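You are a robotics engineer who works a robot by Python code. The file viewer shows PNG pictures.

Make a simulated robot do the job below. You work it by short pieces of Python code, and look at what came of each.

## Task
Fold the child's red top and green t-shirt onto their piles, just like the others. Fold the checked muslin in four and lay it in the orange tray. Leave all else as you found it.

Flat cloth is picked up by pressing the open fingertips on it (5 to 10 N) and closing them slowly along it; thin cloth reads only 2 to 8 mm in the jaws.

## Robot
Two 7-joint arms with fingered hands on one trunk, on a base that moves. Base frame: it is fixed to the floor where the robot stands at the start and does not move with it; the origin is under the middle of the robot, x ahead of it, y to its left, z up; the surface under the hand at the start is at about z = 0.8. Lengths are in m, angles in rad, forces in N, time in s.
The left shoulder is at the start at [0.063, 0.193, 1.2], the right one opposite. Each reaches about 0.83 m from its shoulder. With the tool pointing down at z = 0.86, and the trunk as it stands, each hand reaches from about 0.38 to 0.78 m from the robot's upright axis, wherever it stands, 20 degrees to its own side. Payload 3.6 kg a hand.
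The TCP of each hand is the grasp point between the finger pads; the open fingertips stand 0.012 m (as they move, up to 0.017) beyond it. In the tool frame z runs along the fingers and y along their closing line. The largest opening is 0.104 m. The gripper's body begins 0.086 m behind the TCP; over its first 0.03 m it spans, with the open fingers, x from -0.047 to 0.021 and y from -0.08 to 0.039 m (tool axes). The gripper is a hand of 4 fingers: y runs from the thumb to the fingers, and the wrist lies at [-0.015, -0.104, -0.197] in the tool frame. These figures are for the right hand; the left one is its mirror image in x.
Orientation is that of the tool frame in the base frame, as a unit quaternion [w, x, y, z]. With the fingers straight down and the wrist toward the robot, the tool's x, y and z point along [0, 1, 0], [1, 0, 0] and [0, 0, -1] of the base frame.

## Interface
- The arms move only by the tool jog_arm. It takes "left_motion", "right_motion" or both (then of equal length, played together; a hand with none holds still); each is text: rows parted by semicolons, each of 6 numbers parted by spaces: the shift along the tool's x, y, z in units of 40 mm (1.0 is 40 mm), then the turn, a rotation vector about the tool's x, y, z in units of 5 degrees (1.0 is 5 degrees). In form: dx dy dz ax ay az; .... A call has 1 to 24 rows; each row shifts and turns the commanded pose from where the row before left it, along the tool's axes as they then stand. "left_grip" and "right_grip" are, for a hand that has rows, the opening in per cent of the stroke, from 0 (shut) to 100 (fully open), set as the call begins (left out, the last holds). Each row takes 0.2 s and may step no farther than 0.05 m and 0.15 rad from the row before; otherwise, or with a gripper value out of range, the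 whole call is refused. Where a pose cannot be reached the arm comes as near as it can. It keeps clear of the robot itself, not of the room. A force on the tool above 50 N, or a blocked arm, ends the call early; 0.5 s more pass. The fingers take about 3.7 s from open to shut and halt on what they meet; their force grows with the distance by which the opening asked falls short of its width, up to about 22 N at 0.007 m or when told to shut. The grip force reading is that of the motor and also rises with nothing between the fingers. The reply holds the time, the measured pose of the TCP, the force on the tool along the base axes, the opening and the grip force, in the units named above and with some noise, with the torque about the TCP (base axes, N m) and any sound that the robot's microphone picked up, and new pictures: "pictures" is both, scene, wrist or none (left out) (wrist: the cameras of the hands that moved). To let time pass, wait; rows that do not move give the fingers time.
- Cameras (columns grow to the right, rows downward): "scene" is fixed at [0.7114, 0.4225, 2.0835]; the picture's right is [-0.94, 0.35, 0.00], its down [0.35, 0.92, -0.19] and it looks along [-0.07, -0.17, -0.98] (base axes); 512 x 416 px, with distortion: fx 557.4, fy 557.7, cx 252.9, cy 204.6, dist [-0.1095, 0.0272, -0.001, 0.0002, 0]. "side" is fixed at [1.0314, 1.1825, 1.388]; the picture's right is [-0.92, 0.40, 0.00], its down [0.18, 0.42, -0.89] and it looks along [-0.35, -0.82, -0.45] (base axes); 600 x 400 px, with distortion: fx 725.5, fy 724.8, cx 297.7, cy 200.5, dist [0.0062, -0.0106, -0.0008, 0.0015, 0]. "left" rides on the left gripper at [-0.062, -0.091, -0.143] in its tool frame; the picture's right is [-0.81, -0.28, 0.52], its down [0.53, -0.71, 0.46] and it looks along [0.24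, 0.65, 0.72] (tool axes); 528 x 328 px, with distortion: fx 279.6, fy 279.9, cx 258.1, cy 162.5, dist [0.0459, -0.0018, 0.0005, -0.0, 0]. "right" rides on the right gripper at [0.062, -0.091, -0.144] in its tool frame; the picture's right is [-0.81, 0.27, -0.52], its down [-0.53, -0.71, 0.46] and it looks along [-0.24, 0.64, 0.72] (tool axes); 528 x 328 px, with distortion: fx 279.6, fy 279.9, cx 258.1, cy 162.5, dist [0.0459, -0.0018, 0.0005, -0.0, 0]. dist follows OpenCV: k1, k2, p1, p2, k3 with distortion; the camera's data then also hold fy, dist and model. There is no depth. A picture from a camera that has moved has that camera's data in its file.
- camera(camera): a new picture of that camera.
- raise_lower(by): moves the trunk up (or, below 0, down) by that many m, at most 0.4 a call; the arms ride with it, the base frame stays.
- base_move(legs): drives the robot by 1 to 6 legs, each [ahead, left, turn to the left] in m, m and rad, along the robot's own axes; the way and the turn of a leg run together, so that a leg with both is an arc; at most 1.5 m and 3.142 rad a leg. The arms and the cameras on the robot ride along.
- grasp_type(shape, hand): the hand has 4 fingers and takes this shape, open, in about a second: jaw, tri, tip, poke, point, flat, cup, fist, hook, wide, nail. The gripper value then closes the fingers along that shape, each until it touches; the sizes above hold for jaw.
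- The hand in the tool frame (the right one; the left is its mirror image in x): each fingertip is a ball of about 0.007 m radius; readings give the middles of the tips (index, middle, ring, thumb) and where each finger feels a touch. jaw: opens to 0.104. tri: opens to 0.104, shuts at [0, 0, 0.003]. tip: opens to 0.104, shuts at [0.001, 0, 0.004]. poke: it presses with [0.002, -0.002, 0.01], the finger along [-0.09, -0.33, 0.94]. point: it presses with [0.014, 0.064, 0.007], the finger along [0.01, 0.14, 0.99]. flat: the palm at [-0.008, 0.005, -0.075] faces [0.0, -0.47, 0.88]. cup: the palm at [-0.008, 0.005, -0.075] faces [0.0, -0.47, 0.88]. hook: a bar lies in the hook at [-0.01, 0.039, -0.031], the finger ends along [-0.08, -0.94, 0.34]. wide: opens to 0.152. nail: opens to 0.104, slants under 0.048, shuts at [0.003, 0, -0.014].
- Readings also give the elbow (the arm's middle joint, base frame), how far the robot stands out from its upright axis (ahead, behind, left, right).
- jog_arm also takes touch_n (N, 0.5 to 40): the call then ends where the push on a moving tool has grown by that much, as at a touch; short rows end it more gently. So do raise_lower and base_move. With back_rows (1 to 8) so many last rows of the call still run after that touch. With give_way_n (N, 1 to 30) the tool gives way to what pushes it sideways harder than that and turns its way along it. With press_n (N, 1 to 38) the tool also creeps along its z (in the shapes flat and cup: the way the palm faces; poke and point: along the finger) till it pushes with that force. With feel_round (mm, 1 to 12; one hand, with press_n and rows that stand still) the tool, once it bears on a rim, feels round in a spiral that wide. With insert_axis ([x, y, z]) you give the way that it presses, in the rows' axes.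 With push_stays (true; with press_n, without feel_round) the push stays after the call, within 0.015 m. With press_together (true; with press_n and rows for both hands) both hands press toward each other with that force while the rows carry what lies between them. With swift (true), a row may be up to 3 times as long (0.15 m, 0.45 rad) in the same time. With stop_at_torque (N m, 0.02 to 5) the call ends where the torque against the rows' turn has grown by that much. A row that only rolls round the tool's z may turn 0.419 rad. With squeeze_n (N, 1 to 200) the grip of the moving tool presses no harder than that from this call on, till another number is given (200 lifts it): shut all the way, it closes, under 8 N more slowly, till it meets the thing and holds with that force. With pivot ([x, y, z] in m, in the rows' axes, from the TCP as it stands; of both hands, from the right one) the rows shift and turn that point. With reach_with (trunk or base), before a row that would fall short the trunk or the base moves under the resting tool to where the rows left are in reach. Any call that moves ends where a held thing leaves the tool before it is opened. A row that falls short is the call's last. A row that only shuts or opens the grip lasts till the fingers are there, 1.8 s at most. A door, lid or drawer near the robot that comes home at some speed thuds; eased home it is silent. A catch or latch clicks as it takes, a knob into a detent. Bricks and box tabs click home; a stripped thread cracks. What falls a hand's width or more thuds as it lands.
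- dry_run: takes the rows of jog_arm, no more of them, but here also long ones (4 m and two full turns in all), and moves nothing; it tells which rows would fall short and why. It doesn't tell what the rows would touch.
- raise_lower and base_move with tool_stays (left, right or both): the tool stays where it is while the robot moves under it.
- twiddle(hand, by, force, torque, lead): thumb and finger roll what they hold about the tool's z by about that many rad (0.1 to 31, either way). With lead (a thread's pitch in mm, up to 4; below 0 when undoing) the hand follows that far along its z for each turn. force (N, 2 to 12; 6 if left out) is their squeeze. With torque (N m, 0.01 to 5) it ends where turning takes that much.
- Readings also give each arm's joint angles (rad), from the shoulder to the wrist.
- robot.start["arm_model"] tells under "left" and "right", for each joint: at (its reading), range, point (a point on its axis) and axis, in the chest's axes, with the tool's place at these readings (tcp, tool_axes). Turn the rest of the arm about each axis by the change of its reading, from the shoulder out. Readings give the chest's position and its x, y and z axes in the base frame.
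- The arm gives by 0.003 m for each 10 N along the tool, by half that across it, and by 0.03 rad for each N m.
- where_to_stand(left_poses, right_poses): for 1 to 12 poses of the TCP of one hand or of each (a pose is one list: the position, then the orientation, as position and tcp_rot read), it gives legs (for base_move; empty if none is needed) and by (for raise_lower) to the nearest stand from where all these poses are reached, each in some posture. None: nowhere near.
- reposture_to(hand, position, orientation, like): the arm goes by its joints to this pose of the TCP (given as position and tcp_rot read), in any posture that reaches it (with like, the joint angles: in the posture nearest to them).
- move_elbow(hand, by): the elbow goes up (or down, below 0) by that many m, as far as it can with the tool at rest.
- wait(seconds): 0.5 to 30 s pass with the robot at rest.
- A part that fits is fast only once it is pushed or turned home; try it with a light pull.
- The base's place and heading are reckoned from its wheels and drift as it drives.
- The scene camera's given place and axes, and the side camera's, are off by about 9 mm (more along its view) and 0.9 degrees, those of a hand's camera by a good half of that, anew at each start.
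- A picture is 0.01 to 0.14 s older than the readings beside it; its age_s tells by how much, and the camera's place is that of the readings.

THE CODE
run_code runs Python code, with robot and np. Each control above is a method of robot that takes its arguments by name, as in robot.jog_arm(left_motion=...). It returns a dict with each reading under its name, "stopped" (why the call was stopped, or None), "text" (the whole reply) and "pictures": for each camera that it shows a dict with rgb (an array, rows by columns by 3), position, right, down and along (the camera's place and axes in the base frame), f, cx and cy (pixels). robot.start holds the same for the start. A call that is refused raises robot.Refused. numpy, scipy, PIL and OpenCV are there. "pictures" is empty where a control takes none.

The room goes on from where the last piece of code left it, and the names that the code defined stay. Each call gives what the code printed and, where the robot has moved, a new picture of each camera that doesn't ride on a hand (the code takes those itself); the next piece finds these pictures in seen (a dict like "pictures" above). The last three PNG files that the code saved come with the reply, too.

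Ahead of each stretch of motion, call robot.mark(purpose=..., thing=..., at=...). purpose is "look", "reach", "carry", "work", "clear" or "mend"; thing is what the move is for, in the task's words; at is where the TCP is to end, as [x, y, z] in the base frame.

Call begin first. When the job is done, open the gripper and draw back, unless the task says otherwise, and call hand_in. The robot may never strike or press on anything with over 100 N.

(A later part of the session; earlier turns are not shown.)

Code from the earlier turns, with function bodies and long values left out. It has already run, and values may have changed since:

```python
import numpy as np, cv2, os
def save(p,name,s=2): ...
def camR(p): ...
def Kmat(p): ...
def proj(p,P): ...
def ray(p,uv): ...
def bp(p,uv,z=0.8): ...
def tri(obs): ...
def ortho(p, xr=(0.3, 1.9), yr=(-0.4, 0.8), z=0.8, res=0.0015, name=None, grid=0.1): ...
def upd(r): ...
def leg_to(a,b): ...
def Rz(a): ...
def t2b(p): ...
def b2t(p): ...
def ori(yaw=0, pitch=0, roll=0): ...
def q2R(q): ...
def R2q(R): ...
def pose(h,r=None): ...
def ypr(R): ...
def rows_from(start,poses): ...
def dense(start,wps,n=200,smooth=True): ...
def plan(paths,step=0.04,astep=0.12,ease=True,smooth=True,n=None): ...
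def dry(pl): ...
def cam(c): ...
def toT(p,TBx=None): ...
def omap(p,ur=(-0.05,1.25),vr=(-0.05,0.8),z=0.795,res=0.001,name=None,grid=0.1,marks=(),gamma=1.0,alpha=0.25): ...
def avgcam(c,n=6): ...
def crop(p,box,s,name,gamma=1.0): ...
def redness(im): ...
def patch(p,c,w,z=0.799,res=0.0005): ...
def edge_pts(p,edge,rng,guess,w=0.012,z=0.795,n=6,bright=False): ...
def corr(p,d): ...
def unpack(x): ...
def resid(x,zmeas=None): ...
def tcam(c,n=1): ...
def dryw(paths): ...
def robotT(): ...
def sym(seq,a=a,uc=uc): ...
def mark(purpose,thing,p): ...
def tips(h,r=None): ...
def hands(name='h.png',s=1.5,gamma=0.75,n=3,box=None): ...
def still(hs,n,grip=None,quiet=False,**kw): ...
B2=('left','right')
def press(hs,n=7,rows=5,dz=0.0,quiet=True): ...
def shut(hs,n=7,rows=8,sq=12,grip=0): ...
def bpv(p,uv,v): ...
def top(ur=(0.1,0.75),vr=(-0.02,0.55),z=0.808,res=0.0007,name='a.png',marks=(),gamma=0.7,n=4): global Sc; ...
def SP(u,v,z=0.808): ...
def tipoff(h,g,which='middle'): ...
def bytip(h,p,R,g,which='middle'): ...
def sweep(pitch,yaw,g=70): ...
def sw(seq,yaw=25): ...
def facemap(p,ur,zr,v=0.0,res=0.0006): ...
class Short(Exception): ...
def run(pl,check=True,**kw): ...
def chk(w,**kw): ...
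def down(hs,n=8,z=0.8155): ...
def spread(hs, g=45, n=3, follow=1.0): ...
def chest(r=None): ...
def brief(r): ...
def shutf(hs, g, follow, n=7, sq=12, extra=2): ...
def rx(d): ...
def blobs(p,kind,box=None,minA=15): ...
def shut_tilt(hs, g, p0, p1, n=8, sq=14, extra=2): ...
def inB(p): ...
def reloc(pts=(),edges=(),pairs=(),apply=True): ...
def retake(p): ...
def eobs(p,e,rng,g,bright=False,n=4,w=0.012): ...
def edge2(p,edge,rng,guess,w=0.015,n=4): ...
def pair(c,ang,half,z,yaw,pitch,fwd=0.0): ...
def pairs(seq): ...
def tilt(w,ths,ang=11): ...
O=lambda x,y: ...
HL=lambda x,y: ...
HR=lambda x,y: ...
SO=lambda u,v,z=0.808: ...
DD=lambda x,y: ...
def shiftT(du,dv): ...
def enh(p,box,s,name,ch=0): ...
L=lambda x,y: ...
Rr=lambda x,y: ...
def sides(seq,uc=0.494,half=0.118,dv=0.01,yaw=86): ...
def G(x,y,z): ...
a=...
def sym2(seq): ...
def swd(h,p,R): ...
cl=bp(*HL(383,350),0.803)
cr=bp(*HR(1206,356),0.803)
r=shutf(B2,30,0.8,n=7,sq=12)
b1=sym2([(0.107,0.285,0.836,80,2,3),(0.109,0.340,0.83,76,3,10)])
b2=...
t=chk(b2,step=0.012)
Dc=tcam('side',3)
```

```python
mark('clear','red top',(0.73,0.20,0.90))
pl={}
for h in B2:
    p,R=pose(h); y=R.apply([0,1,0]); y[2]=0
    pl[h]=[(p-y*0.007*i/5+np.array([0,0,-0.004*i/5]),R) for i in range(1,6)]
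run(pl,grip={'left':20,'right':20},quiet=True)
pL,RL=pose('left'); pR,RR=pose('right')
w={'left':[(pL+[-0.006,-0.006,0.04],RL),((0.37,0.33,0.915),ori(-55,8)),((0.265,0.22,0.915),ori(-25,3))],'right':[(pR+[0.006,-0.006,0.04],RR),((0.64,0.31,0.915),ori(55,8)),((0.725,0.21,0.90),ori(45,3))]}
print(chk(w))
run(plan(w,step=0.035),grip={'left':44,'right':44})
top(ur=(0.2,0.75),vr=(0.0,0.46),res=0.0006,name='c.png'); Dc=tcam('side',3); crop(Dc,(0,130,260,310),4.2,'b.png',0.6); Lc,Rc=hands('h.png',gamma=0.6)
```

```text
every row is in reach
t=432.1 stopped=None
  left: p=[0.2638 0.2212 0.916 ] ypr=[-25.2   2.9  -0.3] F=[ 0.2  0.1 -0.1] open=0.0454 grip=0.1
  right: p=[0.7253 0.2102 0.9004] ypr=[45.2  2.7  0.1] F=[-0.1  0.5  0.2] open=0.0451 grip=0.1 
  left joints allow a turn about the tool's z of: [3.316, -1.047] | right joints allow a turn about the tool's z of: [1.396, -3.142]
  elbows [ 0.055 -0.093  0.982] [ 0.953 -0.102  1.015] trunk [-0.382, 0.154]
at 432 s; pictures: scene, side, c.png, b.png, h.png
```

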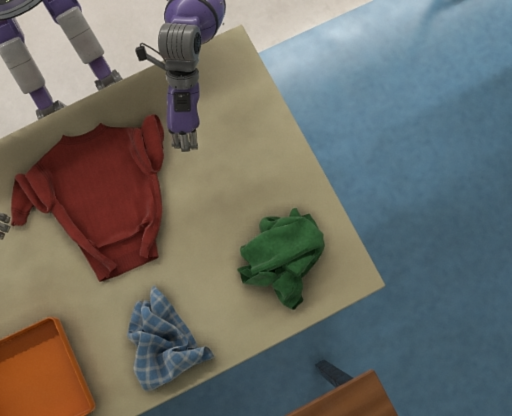

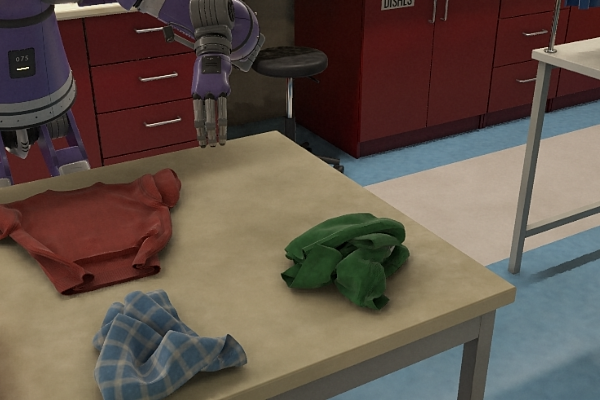

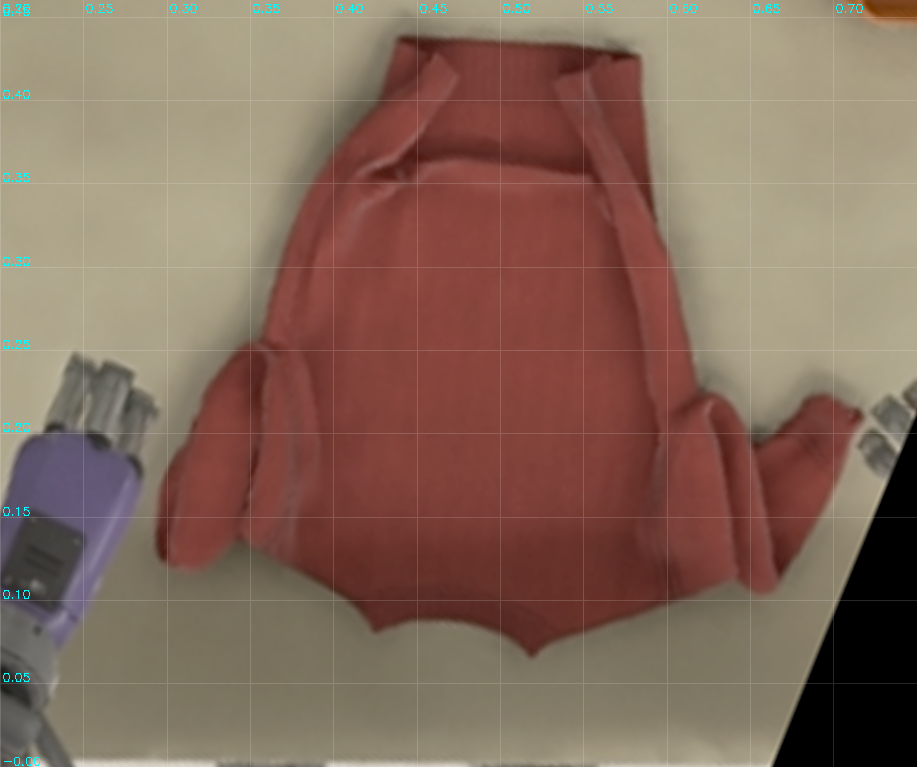

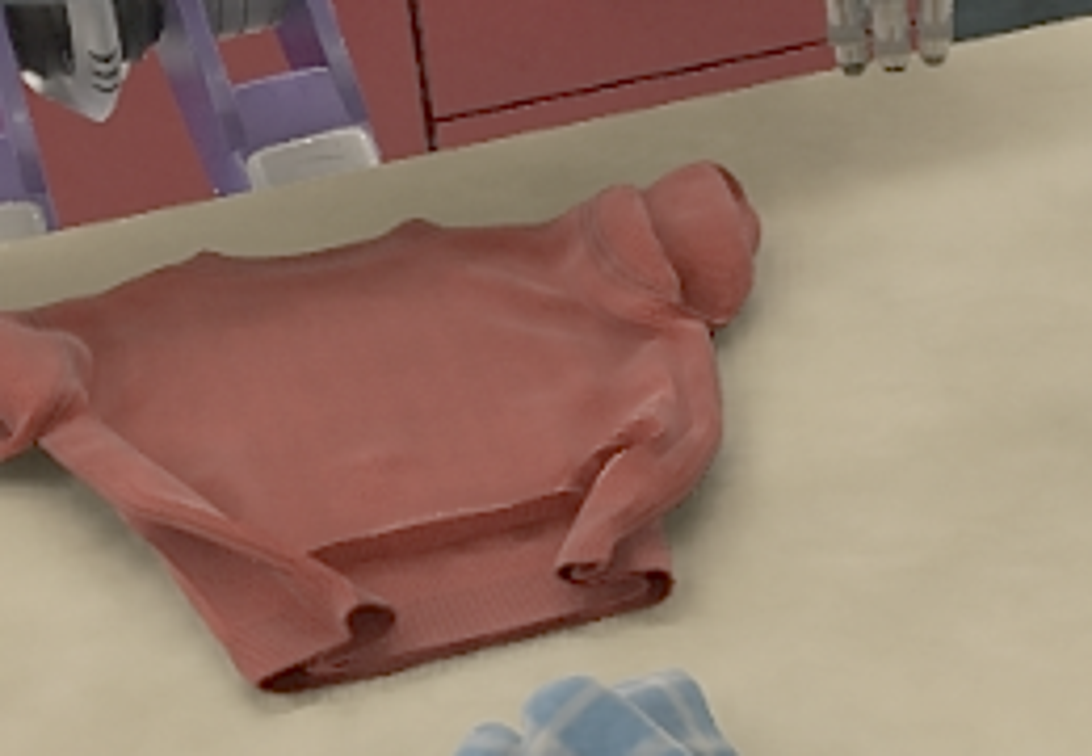

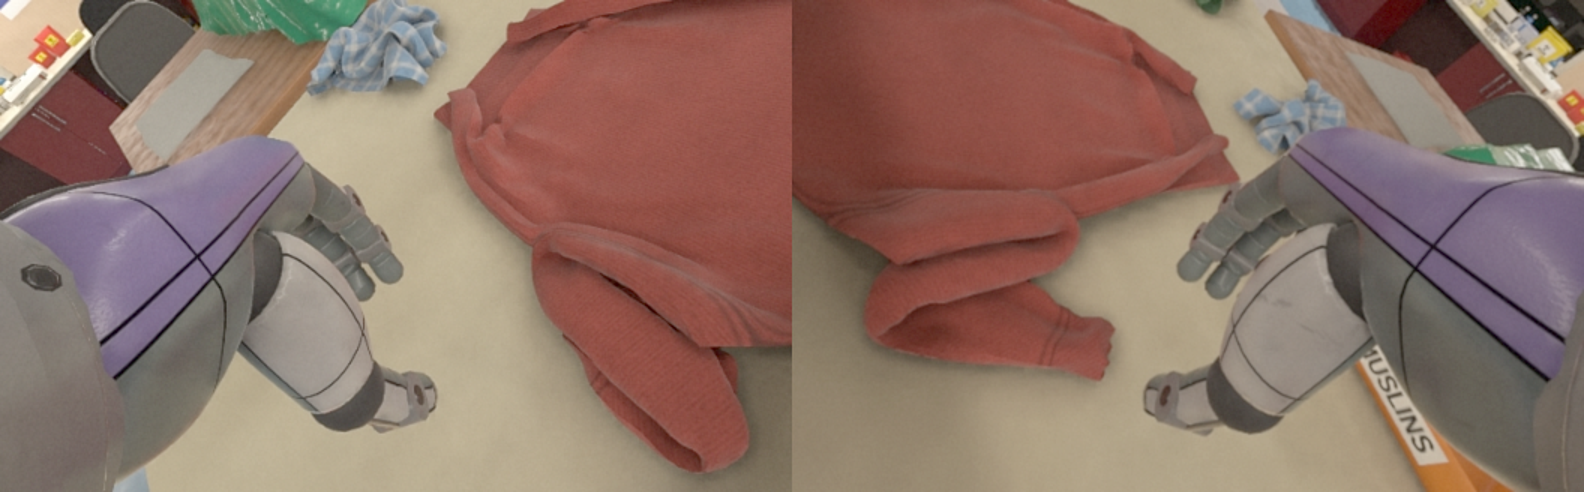

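```python
fa=-6.4; N0=np.array([0.472,0.075,0]); ex=np.array([np.cos(np.radians(fa)),np.sin(np.radians(fa)),0]); ey=np.array([-ex[1],ex[0],0])
print([np.round(bp(*HR(*q),0.807),3) for q in [(1113,322),(1105,378),(1068,308),(1047,365)]])
w={'right':[((0.693,0.202,0.85),ori(52,0)),((0.693,0.202,0.821),ori(52,0))]}
mark('reach','red top',(0.693,0.202,0.814))
run(plan(w,step=0.022),quiet=True)
Rc=tcam('right',3); crop(Rc,(100,100,400,328),3,'a.png',0.7)
down(['right'],7,0.8145); r=shut(['right'],7,rows=8,sq=12)
assert r['right_grip_force']>8
w={'right':[(G(0.25,0.175,0.86),ori(46,0)),(G(0.305,0.215,0.89),ori(38,0)),(G(0.24,0.222,0.975),ori(38,0)),(G(0.08,0.225,1.035),ori(42,0)),(G(-0.08,0.225,0.985),ori(48,0)),(G(-0.145,0.225,0.875),ori(52,0))]}
print(chk(w))
mark('work','red top',w['right'][-1][0])
run(plan(w,step=0.028))
top(ur=(0.2,0.75),vr=(0.0,0.46),res=0.0006,name='c.png'); Dc=tcam('side',3); crop(Dc,(0,130,260,310),4.2,'b.png',0.6); Lc=tcam('left',3); crop(Lc,(200,0,528,328),3,'a.png',0.6)
```

```text
[array([0.694, 0.231, 0.807]), array([0.725, 0.213, 0.807]), array([0.678, 0.206, 0.807]), array([0.707, 0.184, 0.807])]
press right p [0.6925 0.2025 0.8123] F [0. 0. 7.] centre of load (tool) [ 0.02  -0.014 -0.   ] None
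shut right p [0.6933 0.2023 0.8135] open 0.0 grip 12.8 F [1.0, -0.5, 7.0] tips [[0.006, 0.0036, 0.0044], [-0.0103, 0.0017, 0.0051], [-0.0276, -0.0009, 0.0003], [-0.0001, -0.0115, 0.0042]] None
every row is in reach
t=445.4 stopped=None
  left: p=[0.264  0.2215 0.9158] ypr=[-25.2   2.9  -0.3] F=[ 0.1  0.1 -0.1] open=0.0454 grip=0.1
  right: p=[0.3526 0.3156 0.8718] ypr=[51.8  0.2  0.1] F=[0.6 0.4 0.2] open=0.0 grip=11.8 
  right joints allow a turn about the tool's z of: [1.571, -0.873]
  elbows [ 0.055 -0.092  0.982] [0.664 0.088 0.997] trunk [-0.382, 0.154]
at 445 s; pictures: scene, side, c.png, b.png, a.png
```

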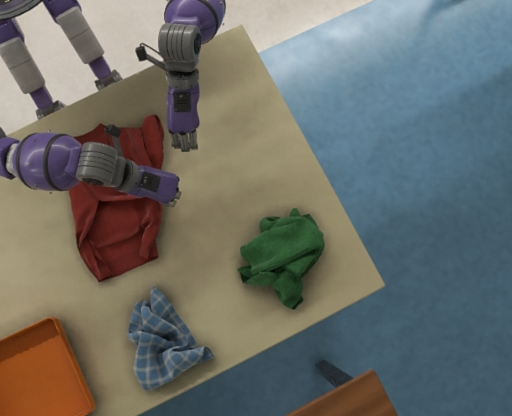

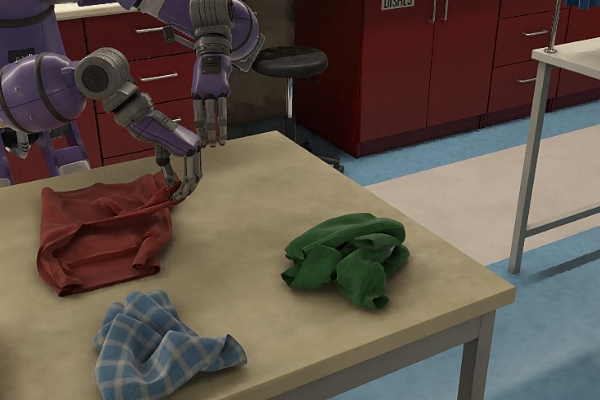

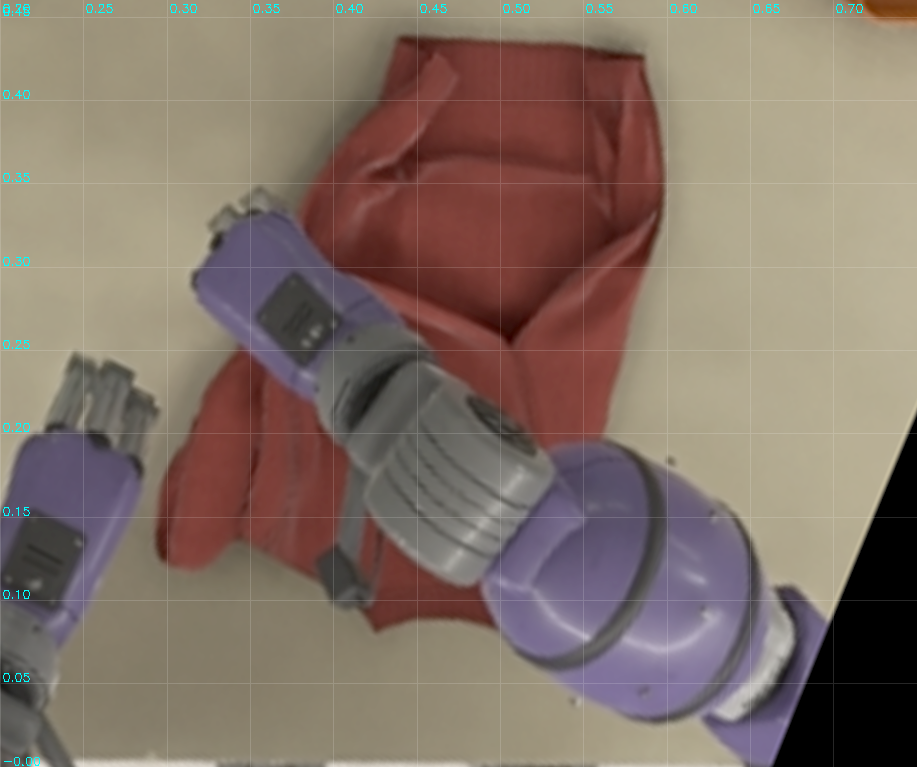

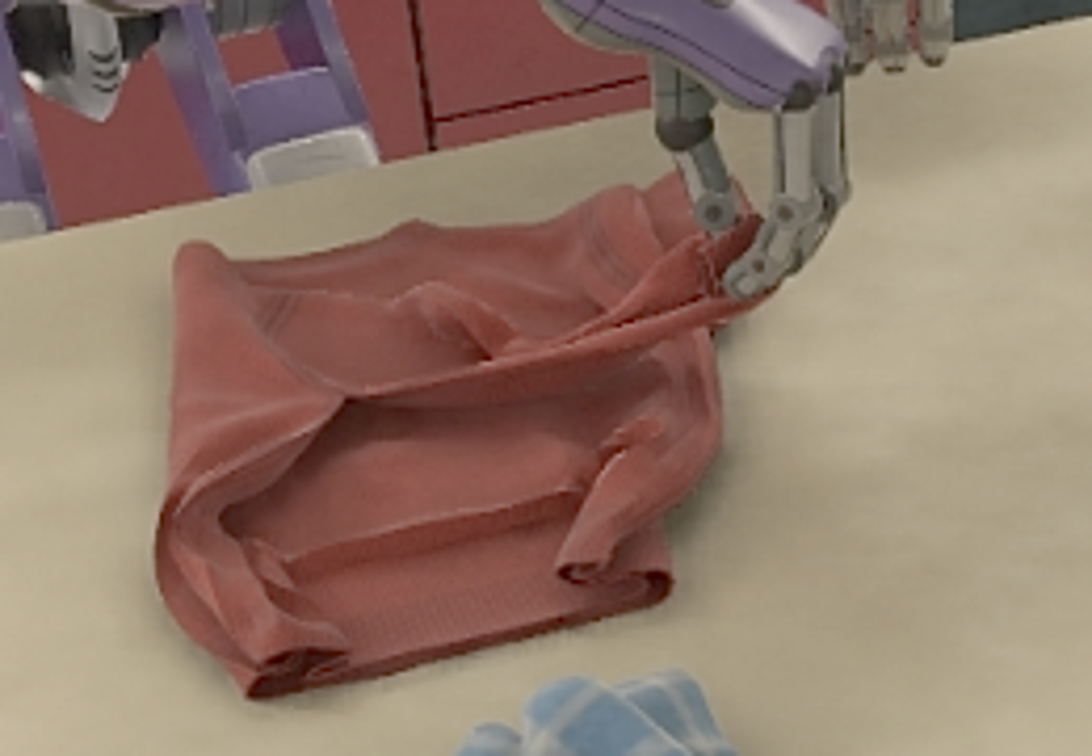

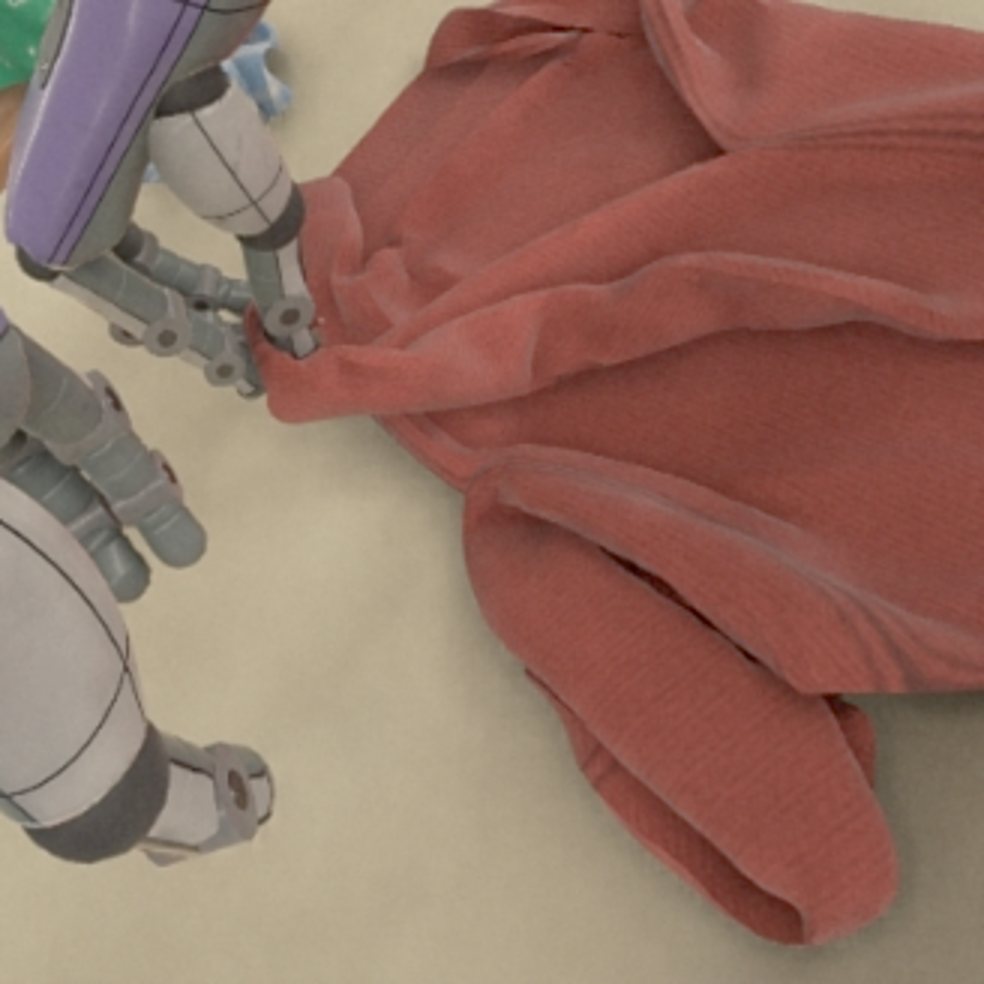

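```python
DD=lambda x,y,s=4.2,y0=130:(Dc,np.array([x/s,y0+y/s]))
print([np.round(bp(*DD(190,245),z),3) for z in (0.81,0.83,0.85)])
w={'right':[(G(-0.162,0.228,0.845),ori(52,0)),(G(-0.15,0.238,0.875),ori(52,0)),(G(-0.09,0.255,0.915),ori(50,0)),(G(-0.015,0.258,0.89),ori(46,2)),(G(0.012,0.256,0.836),ori(44,3))]}
print(chk(w))
mark('work','red top',w['right'][-1][0])
run(plan(w,step=0.02))
top(ur=(0.2,0.75),vr=(0.0,0.46),res=0.0006,name='c.png'); Dc=tcam('side',3); crop(Dc,(0,130,260,310),4.2,'b.png',0.6); Lc=tcam('left',3); crop(Lc,(200,0,528,328),3,'a.png',0.6)
```

```text
[array([0.524, 0.07 , 0.81 ]), array([0.531, 0.114, 0.83 ]), array([0.538, 0.158, 0.85 ])]
every row is in reach
t=449.0 stopped=None
  left: p=[0.2639 0.2215 0.9157] ypr=[-25.2   2.9  -0.3] F=[0.1 0.1 0.1] open=0.0454 grip=0.0
  right: p=[0.5128 0.3273 0.8369] ypr=[44.3  2.9 -0.2] F=[0.3 0.4 0. ] open=0.0 grip=11.9 
  right joints allow a turn about the tool's z of: [2.269, -1.396]
  elbows [ 0.055 -0.092  0.982] [0.79  0.044 0.964] trunk [-0.382, 0.154]
at 449 s; pictures: scene, side, c.png, b.png, a.png
```

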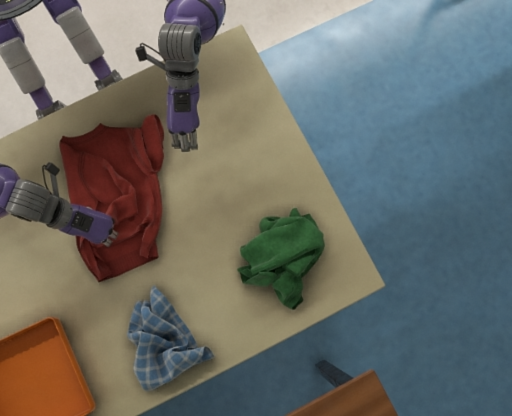

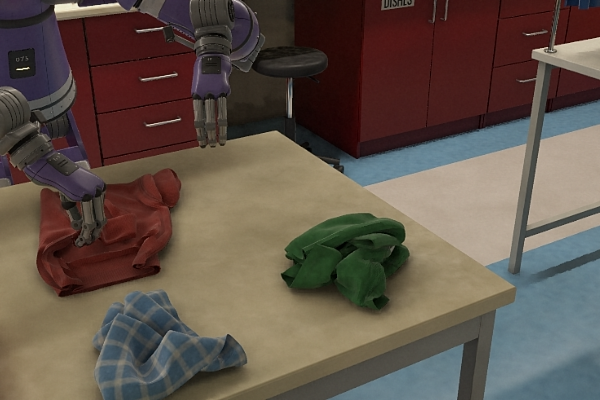

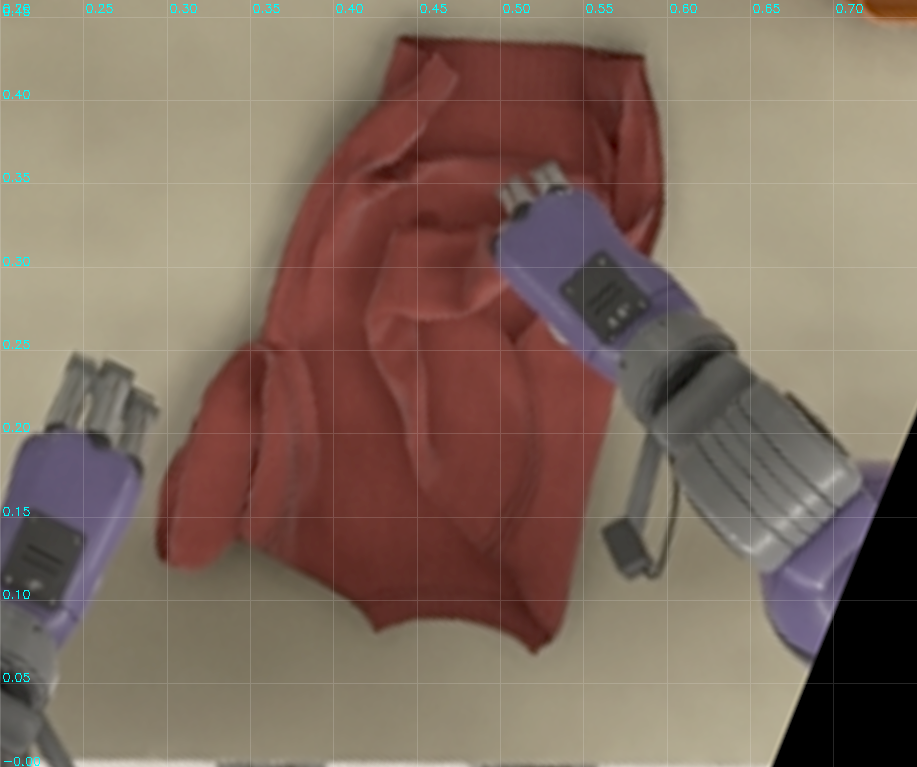

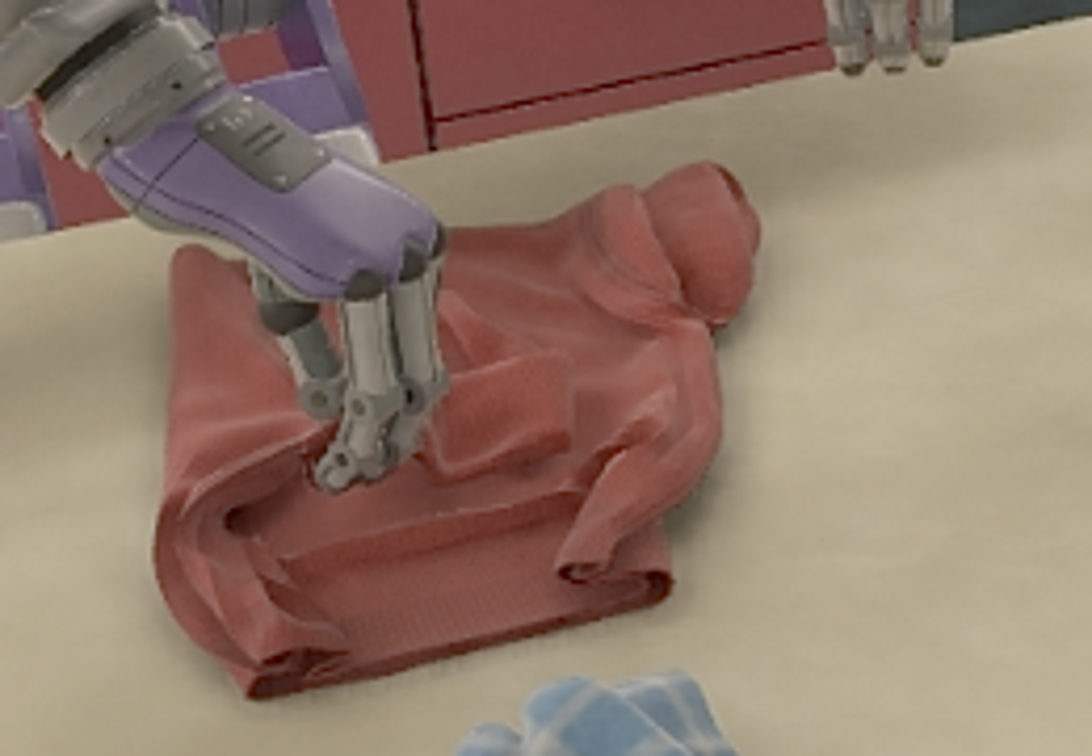

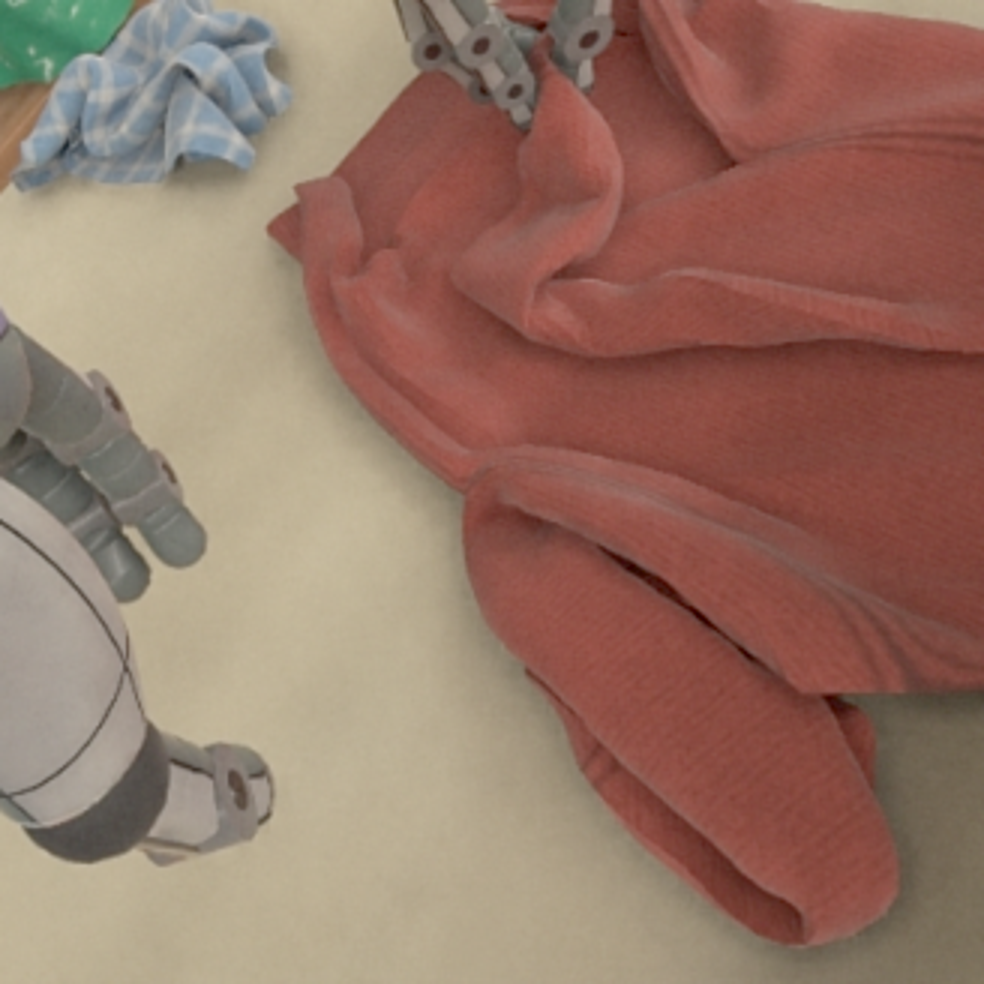

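```python
run(plan({'right':[(G(0.038,0.252,0.832),ori(44,3))]},step=0.01),quiet=True)
mark('clear','red top',(0.64,0.34,0.89))
still(['right'],5,grip=26,quiet=True)
p,R=pose('right')
run(plan({'right':[(p+[0,0,0.04],R),((0.60,0.335,0.895),ori(62,4)),((0.665,0.335,0.885),ori(80,6))]},step=0.03))
top(ur=(0.2,0.75),vr=(0.0,0.46),res=0.0006,name='c.png'); Dc=tcam('side',6); enh(Dc,(20,160,200,300),6,'b.png'); Lc,Rc=hands('h.png',gamma=0.6)
```

```text
t=454.7 stopped=None
  left: p=[0.2639 0.2215 0.9156] ypr=[-25.2   2.9  -0.3] F=[0. 0. 0.] open=0.0454 grip=0.1
  right: p=[0.665  0.3345 0.8854] ypr=[80.   6.2 -0.3] F=[ 0.2  0.7 -0.1] open=0.0267 grip=0.1 
  right joints allow a turn about the tool's z of: [3.84, -0.873]
  elbows [ 0.055 -0.092  0.982] [0.846 0.047 1.017] trunk [-0.382, 0.154]
at 455 s; pictures: scene, side, c.png, b.png, h.png
```

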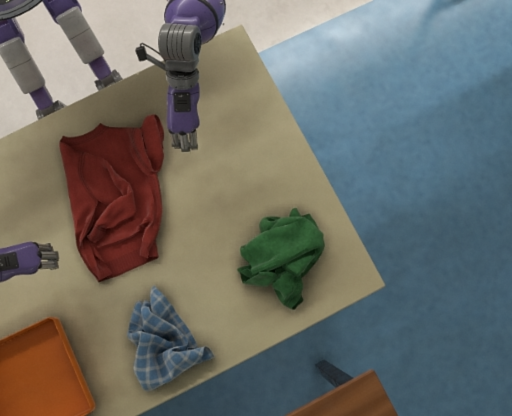

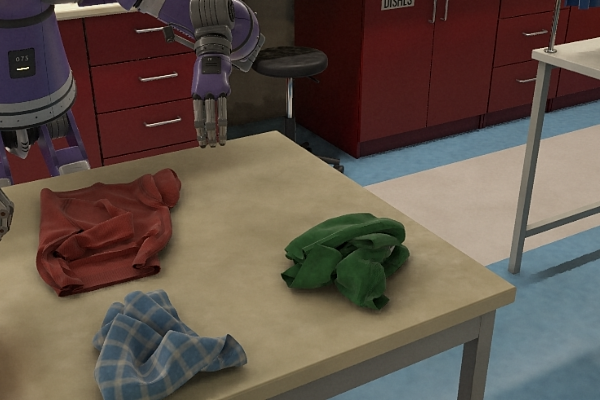

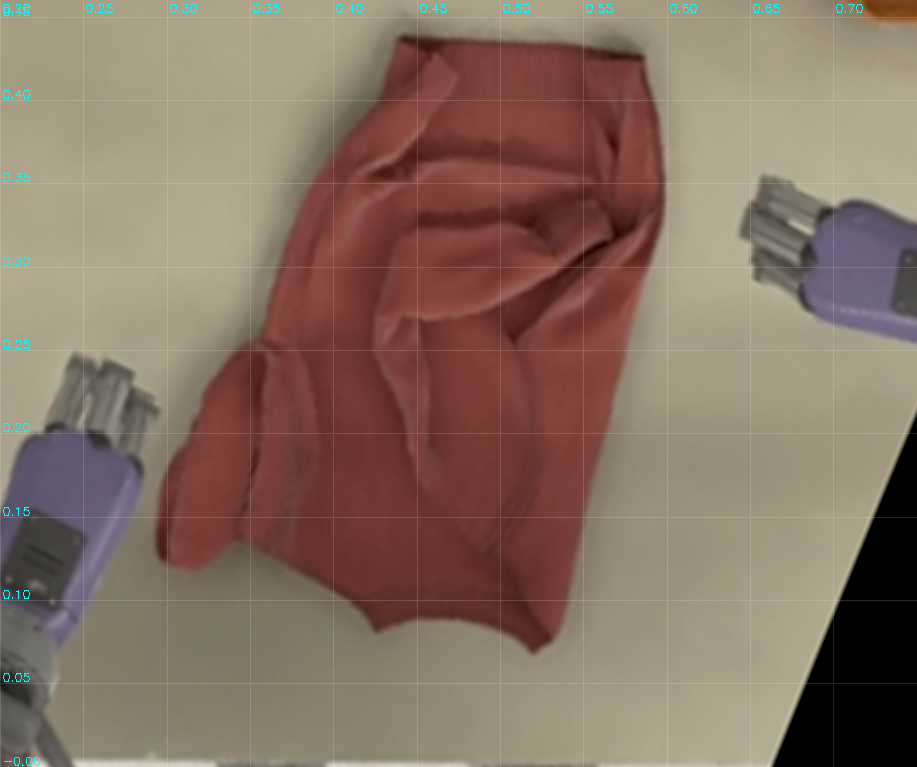

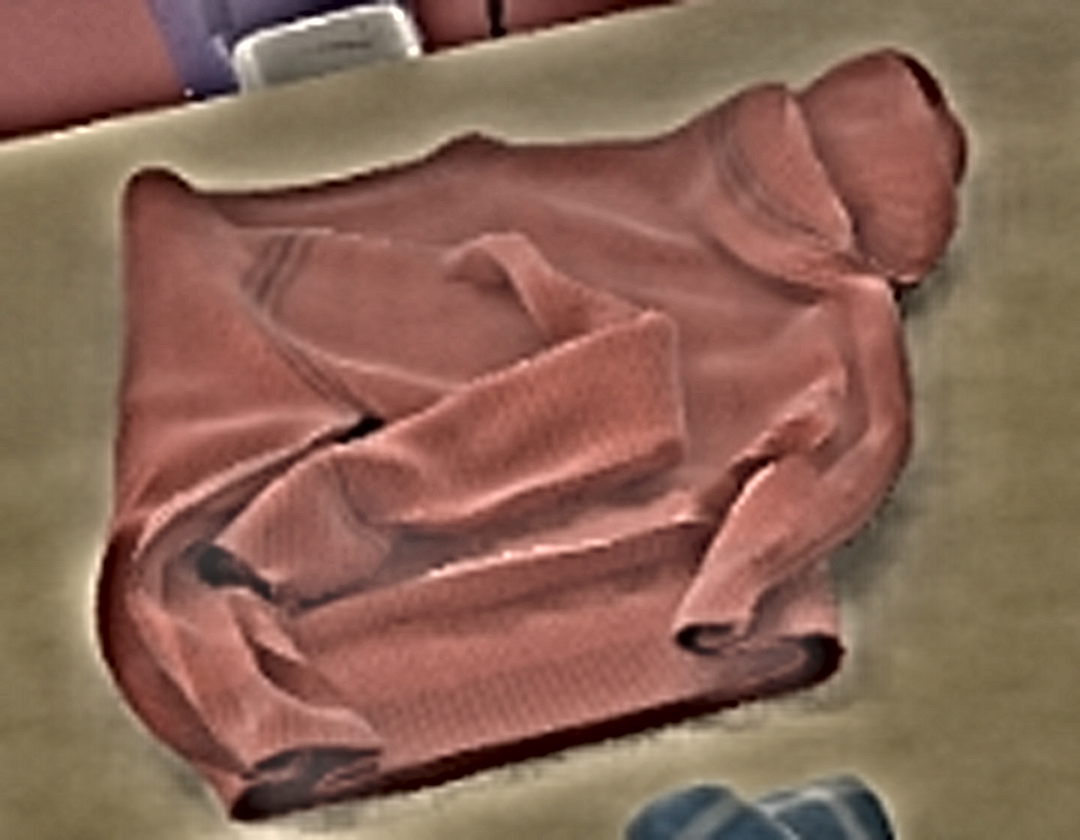

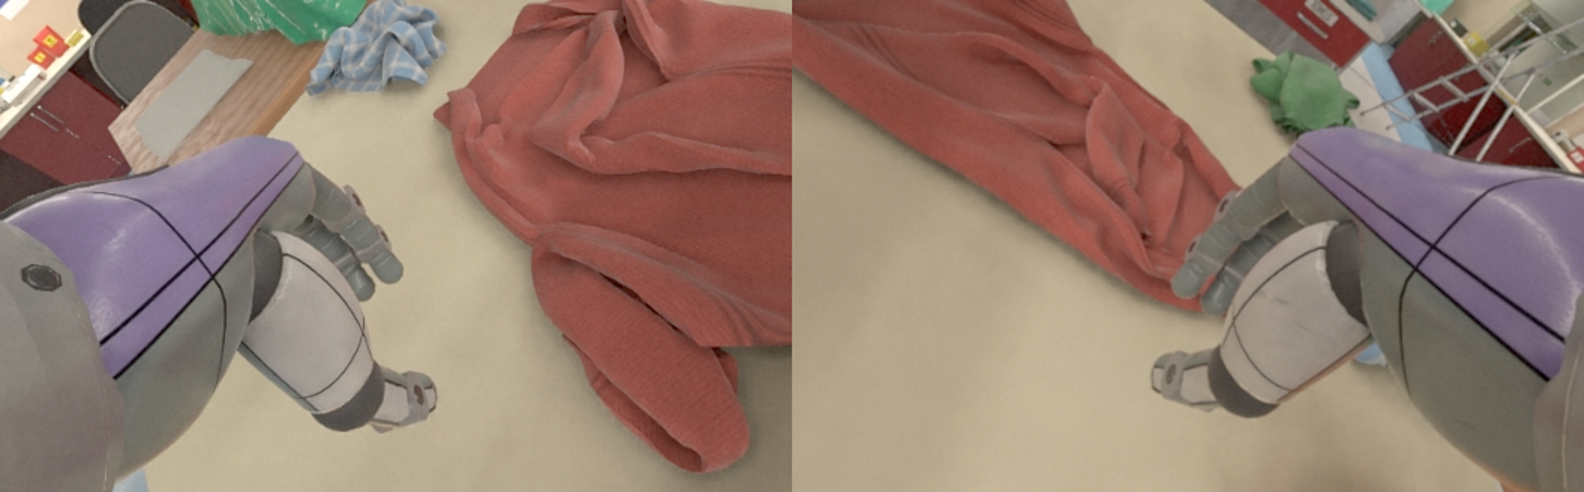

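```python
print([np.round(bp(*HL(*q),z),3) for q,z in [((705,470),0.81),((745,435),0.82),((565,337),0.805)]])
w={'left':[((0.30,0.15,0.885),ori(-12,3)),((0.314,0.131,0.856),ori(-8,4)),((0.314,0.131,0.822),ori(-8,4))]}
w2={'left':[(G(-0.19,0.09,0.865),ori(-10,3)),(G(-0.26,0.17,0.89),ori(-15,0)),(G(-0.2,0.185,0.955),ori(-22,0)),(G(-0.06,0.19,0.99),ori(-32,0)),(G(0.05,0.19,0.95),ori(-40,0)),(G(0.098,0.19,0.885),ori(-44,0))]}
print(chk({'left':w['left']+w2['left']}))
mark('reach','red top',(0.314,0.131,0.815))
run(plan(w,step=0.025),grip={'left':38})
Lc=tcam('left',3); crop(Lc,(200,100,450,328),3,'a.png',0.6)
down(['left'],7,0.8155); r=shutf(['left'],38,0.3,n=7,sq=12)
assert r['left_grip_force']>8
mark('work','red top',w2['left'][-1][0])
run(plan(w2,step=0.026))
top(ur=(0.2,0.75),vr=(0.0,0.46),res=0.0006,name='c.png'); Dc=tcam('side',3); crop(Dc,(0,130,260,310),4.2,'b.png',0.6); Rc=tcam('right',3); crop(Rc,(0,0,330,300),3,'a.png',0.6)
```

```text
[array([0.302, 0.122, 0.81 ]), array([0.322, 0.118, 0.82 ]), array([0.319, 0.203, 0.805])]
every row is in reach
t=457.3 stopped=None
  left: p=[0.3134 0.1316 0.8227] ypr=[-8.3  4.   0.3] F=[-0.1  0.   0. ] open=0.0408 grip=0.1
  right: p=[0.6649 0.3344 0.8852] ypr=[79.8  6.2 -0.2] F=[0.1 0.7 0. ] open=0.0267 grip=0.0 
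  left joints allow a turn about the tool's z of: [4.363, -1.571]
  elbows [ 0.075 -0.166  0.93 ] [0.846 0.047 1.017] trunk [-0.382, 0.154]
press left p [0.3139 0.1335 0.8134] F [-0.4 -0.7  9.1] centre of load (tool) [-0.003 -0.006 -0.   ] None
shut left p [0.3146 0.1383 0.8134] open 0.0 grip 12.4 F [0.6, -1.4, 6.3] tips [[-0.0068, 0.0132, 0.003], [0.0124, 0.0032, 0.0053], [0.0275, 0.0012, 0.0003], [-0.0021, -0.005, 0.0035]] None 
t=468.3 stopped=None
  left: p=[0.59   0.254  0.8811] ypr=[-43.9  -0.4   0. ] F=[-0.1  0.1  0.2] open=0.0 grip=12.7
  right: p=[0.6649 0.3345 0.8853] ypr=[79.8  6.2 -0.2] F=[0.1 0.6 0.2] open=0.0267 grip=0.0 
  left joints allow a turn about the tool's z of: [1.571, -1.222]
  elbows [0.271 0.057 0.976] [0.846 0.047 1.017] trunk [-0.382, 0.155]
at 469 s; pictures: scene, side, c.png, b.png, a.png
```

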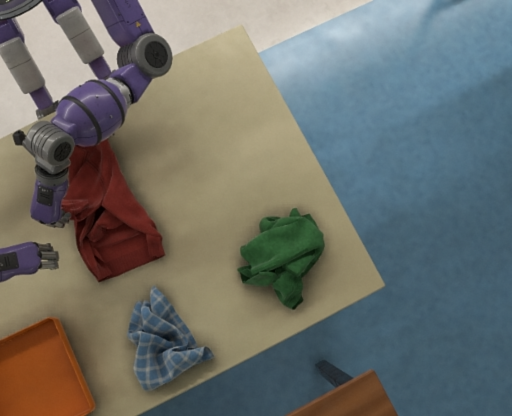

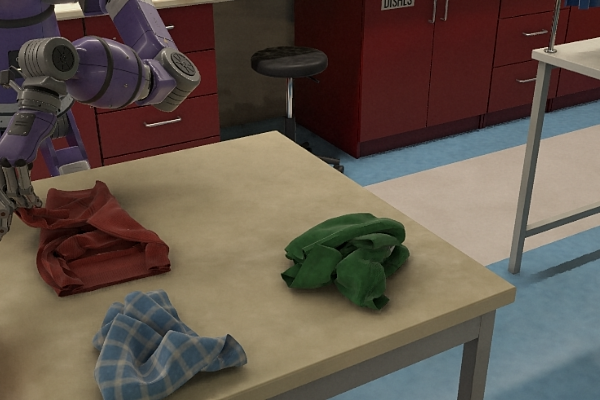

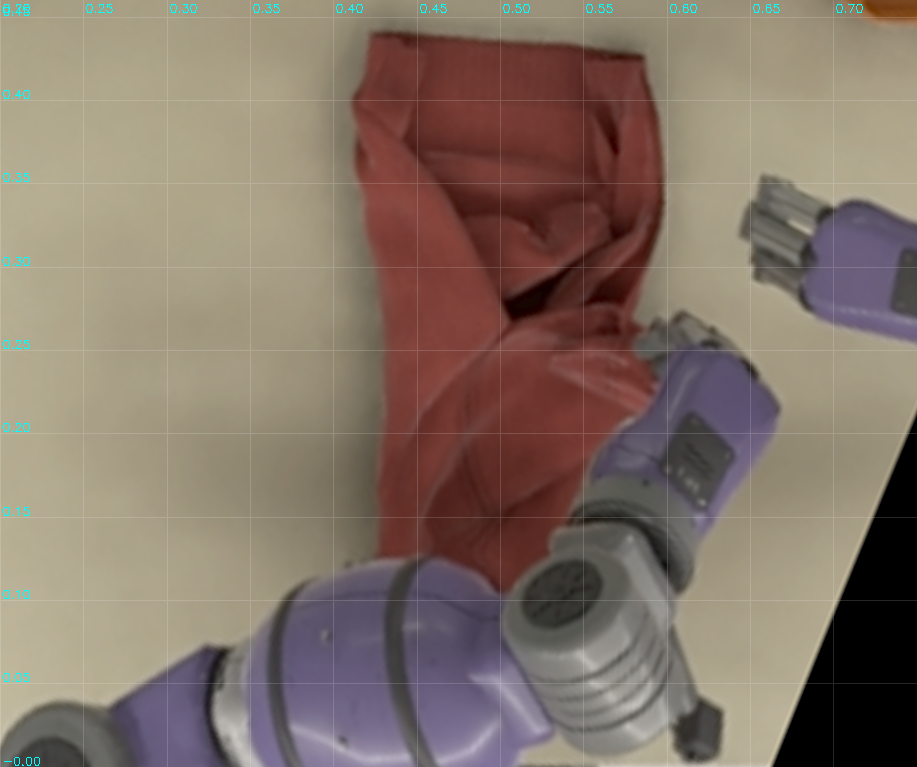

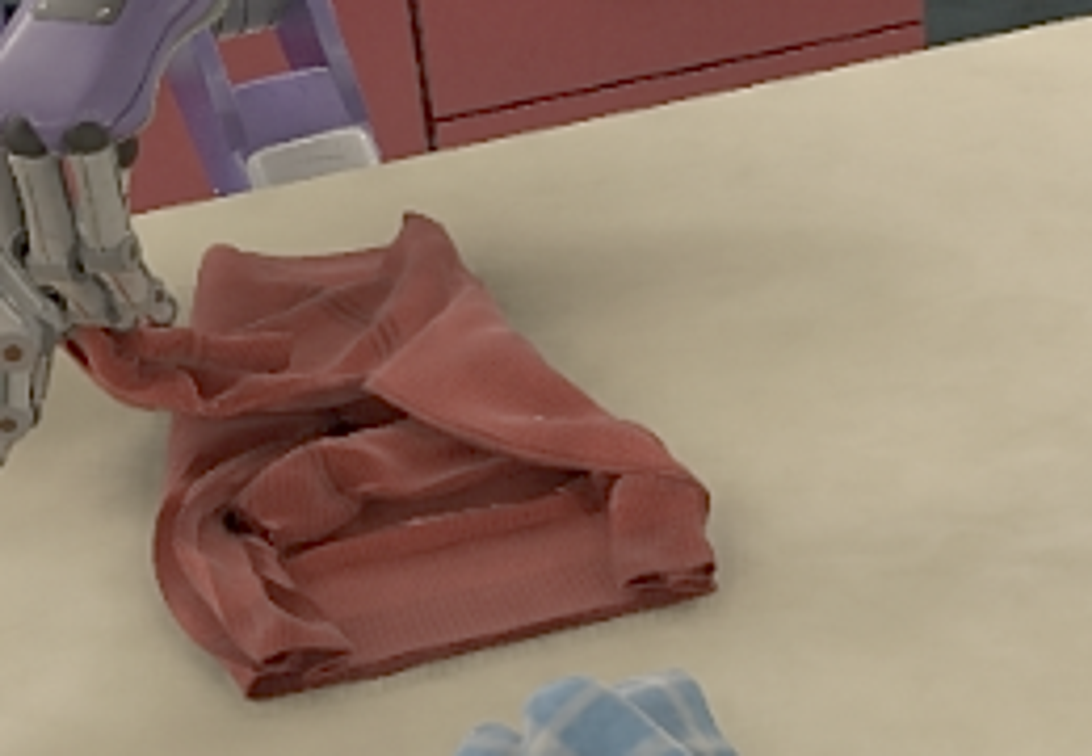

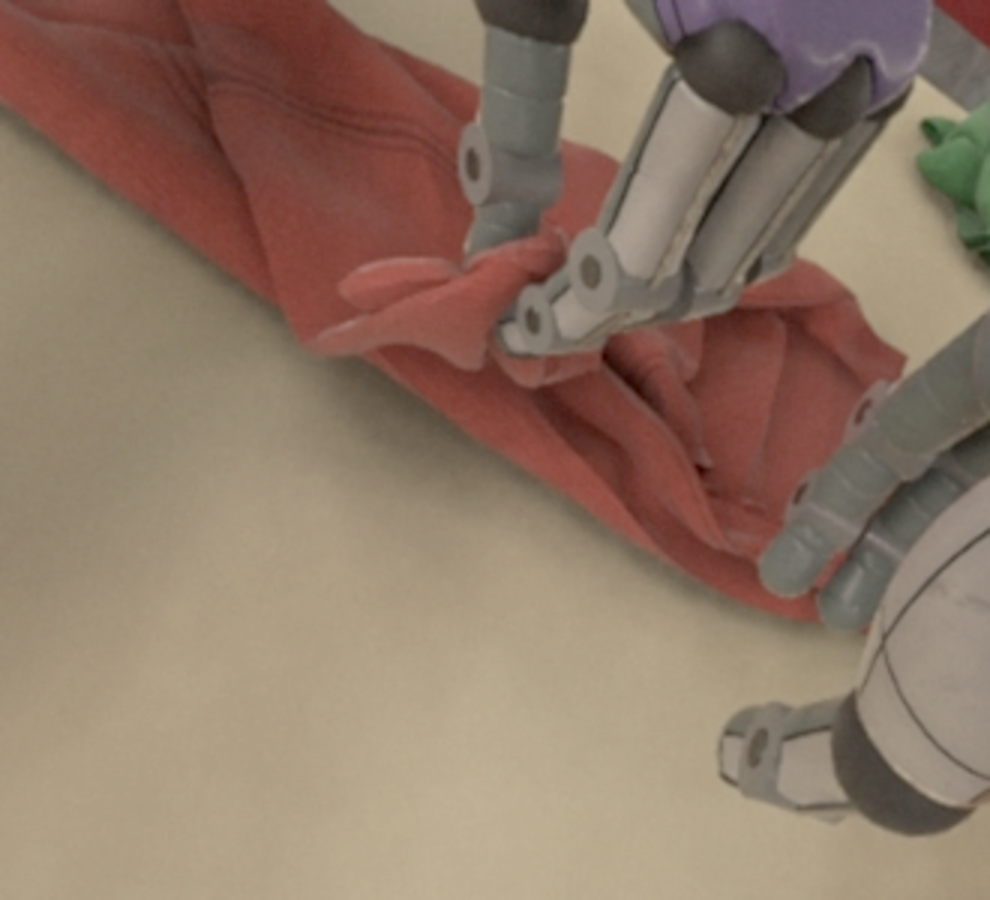

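```python
w={'left':[(G(0.02,0.19,0.945),ori(-38,0)),(G(-0.10,0.188,0.965),ori(-28,0)),(G(-0.205,0.18,0.895),ori(-20,0))]}
w2={'left':[(G(-0.15,0.183,0.925),ori(-24,0)),(G(-0.07,0.185,0.945),ori(-30,0)),(G(0.01,0.185,0.915),ori(-38,0)),(G(0.052,0.185,0.855),ori(-42,0))]}
print(chk({'left':w['left']+w2['left']}))
mark('mend','red top',w2['left'][-1][0])
run(plan(w,step=0.026),quiet=True)
Dc=tcam('side',3); crop(Dc,(0,130,260,310),4.2,'a.png',0.6)
run(plan(w2,step=0.024))
top(ur=(0.2,0.75),vr=(0.0,0.46),res=0.0006,name='c.png'); Dc=tcam('side',3); crop(Dc,(0,130,260,310),4.2,'b.png',0.6)
```

```text
every row is in reach
t=475.5 stopped=None
  left: p=[0.5448 0.2528 0.8533] ypr=[-42.    0.1   0.1] F=[ 0.1 -0.   0.2] open=0.0 grip=12.0
  right: p=[0.6648 0.3344 0.8853] ypr=[79.8  6.2 -0.2] F=[0.1 0.5 0.2] open=0.0267 grip=0.0 
  left joints allow a turn about the tool's z of: [1.92, -1.571]
  elbows [0.234 0.036 0.955] [0.846 0.047 1.016] trunk [-0.382, 0.155]
at 476 s; pictures: scene, side, a.png, c.png, b.png
```

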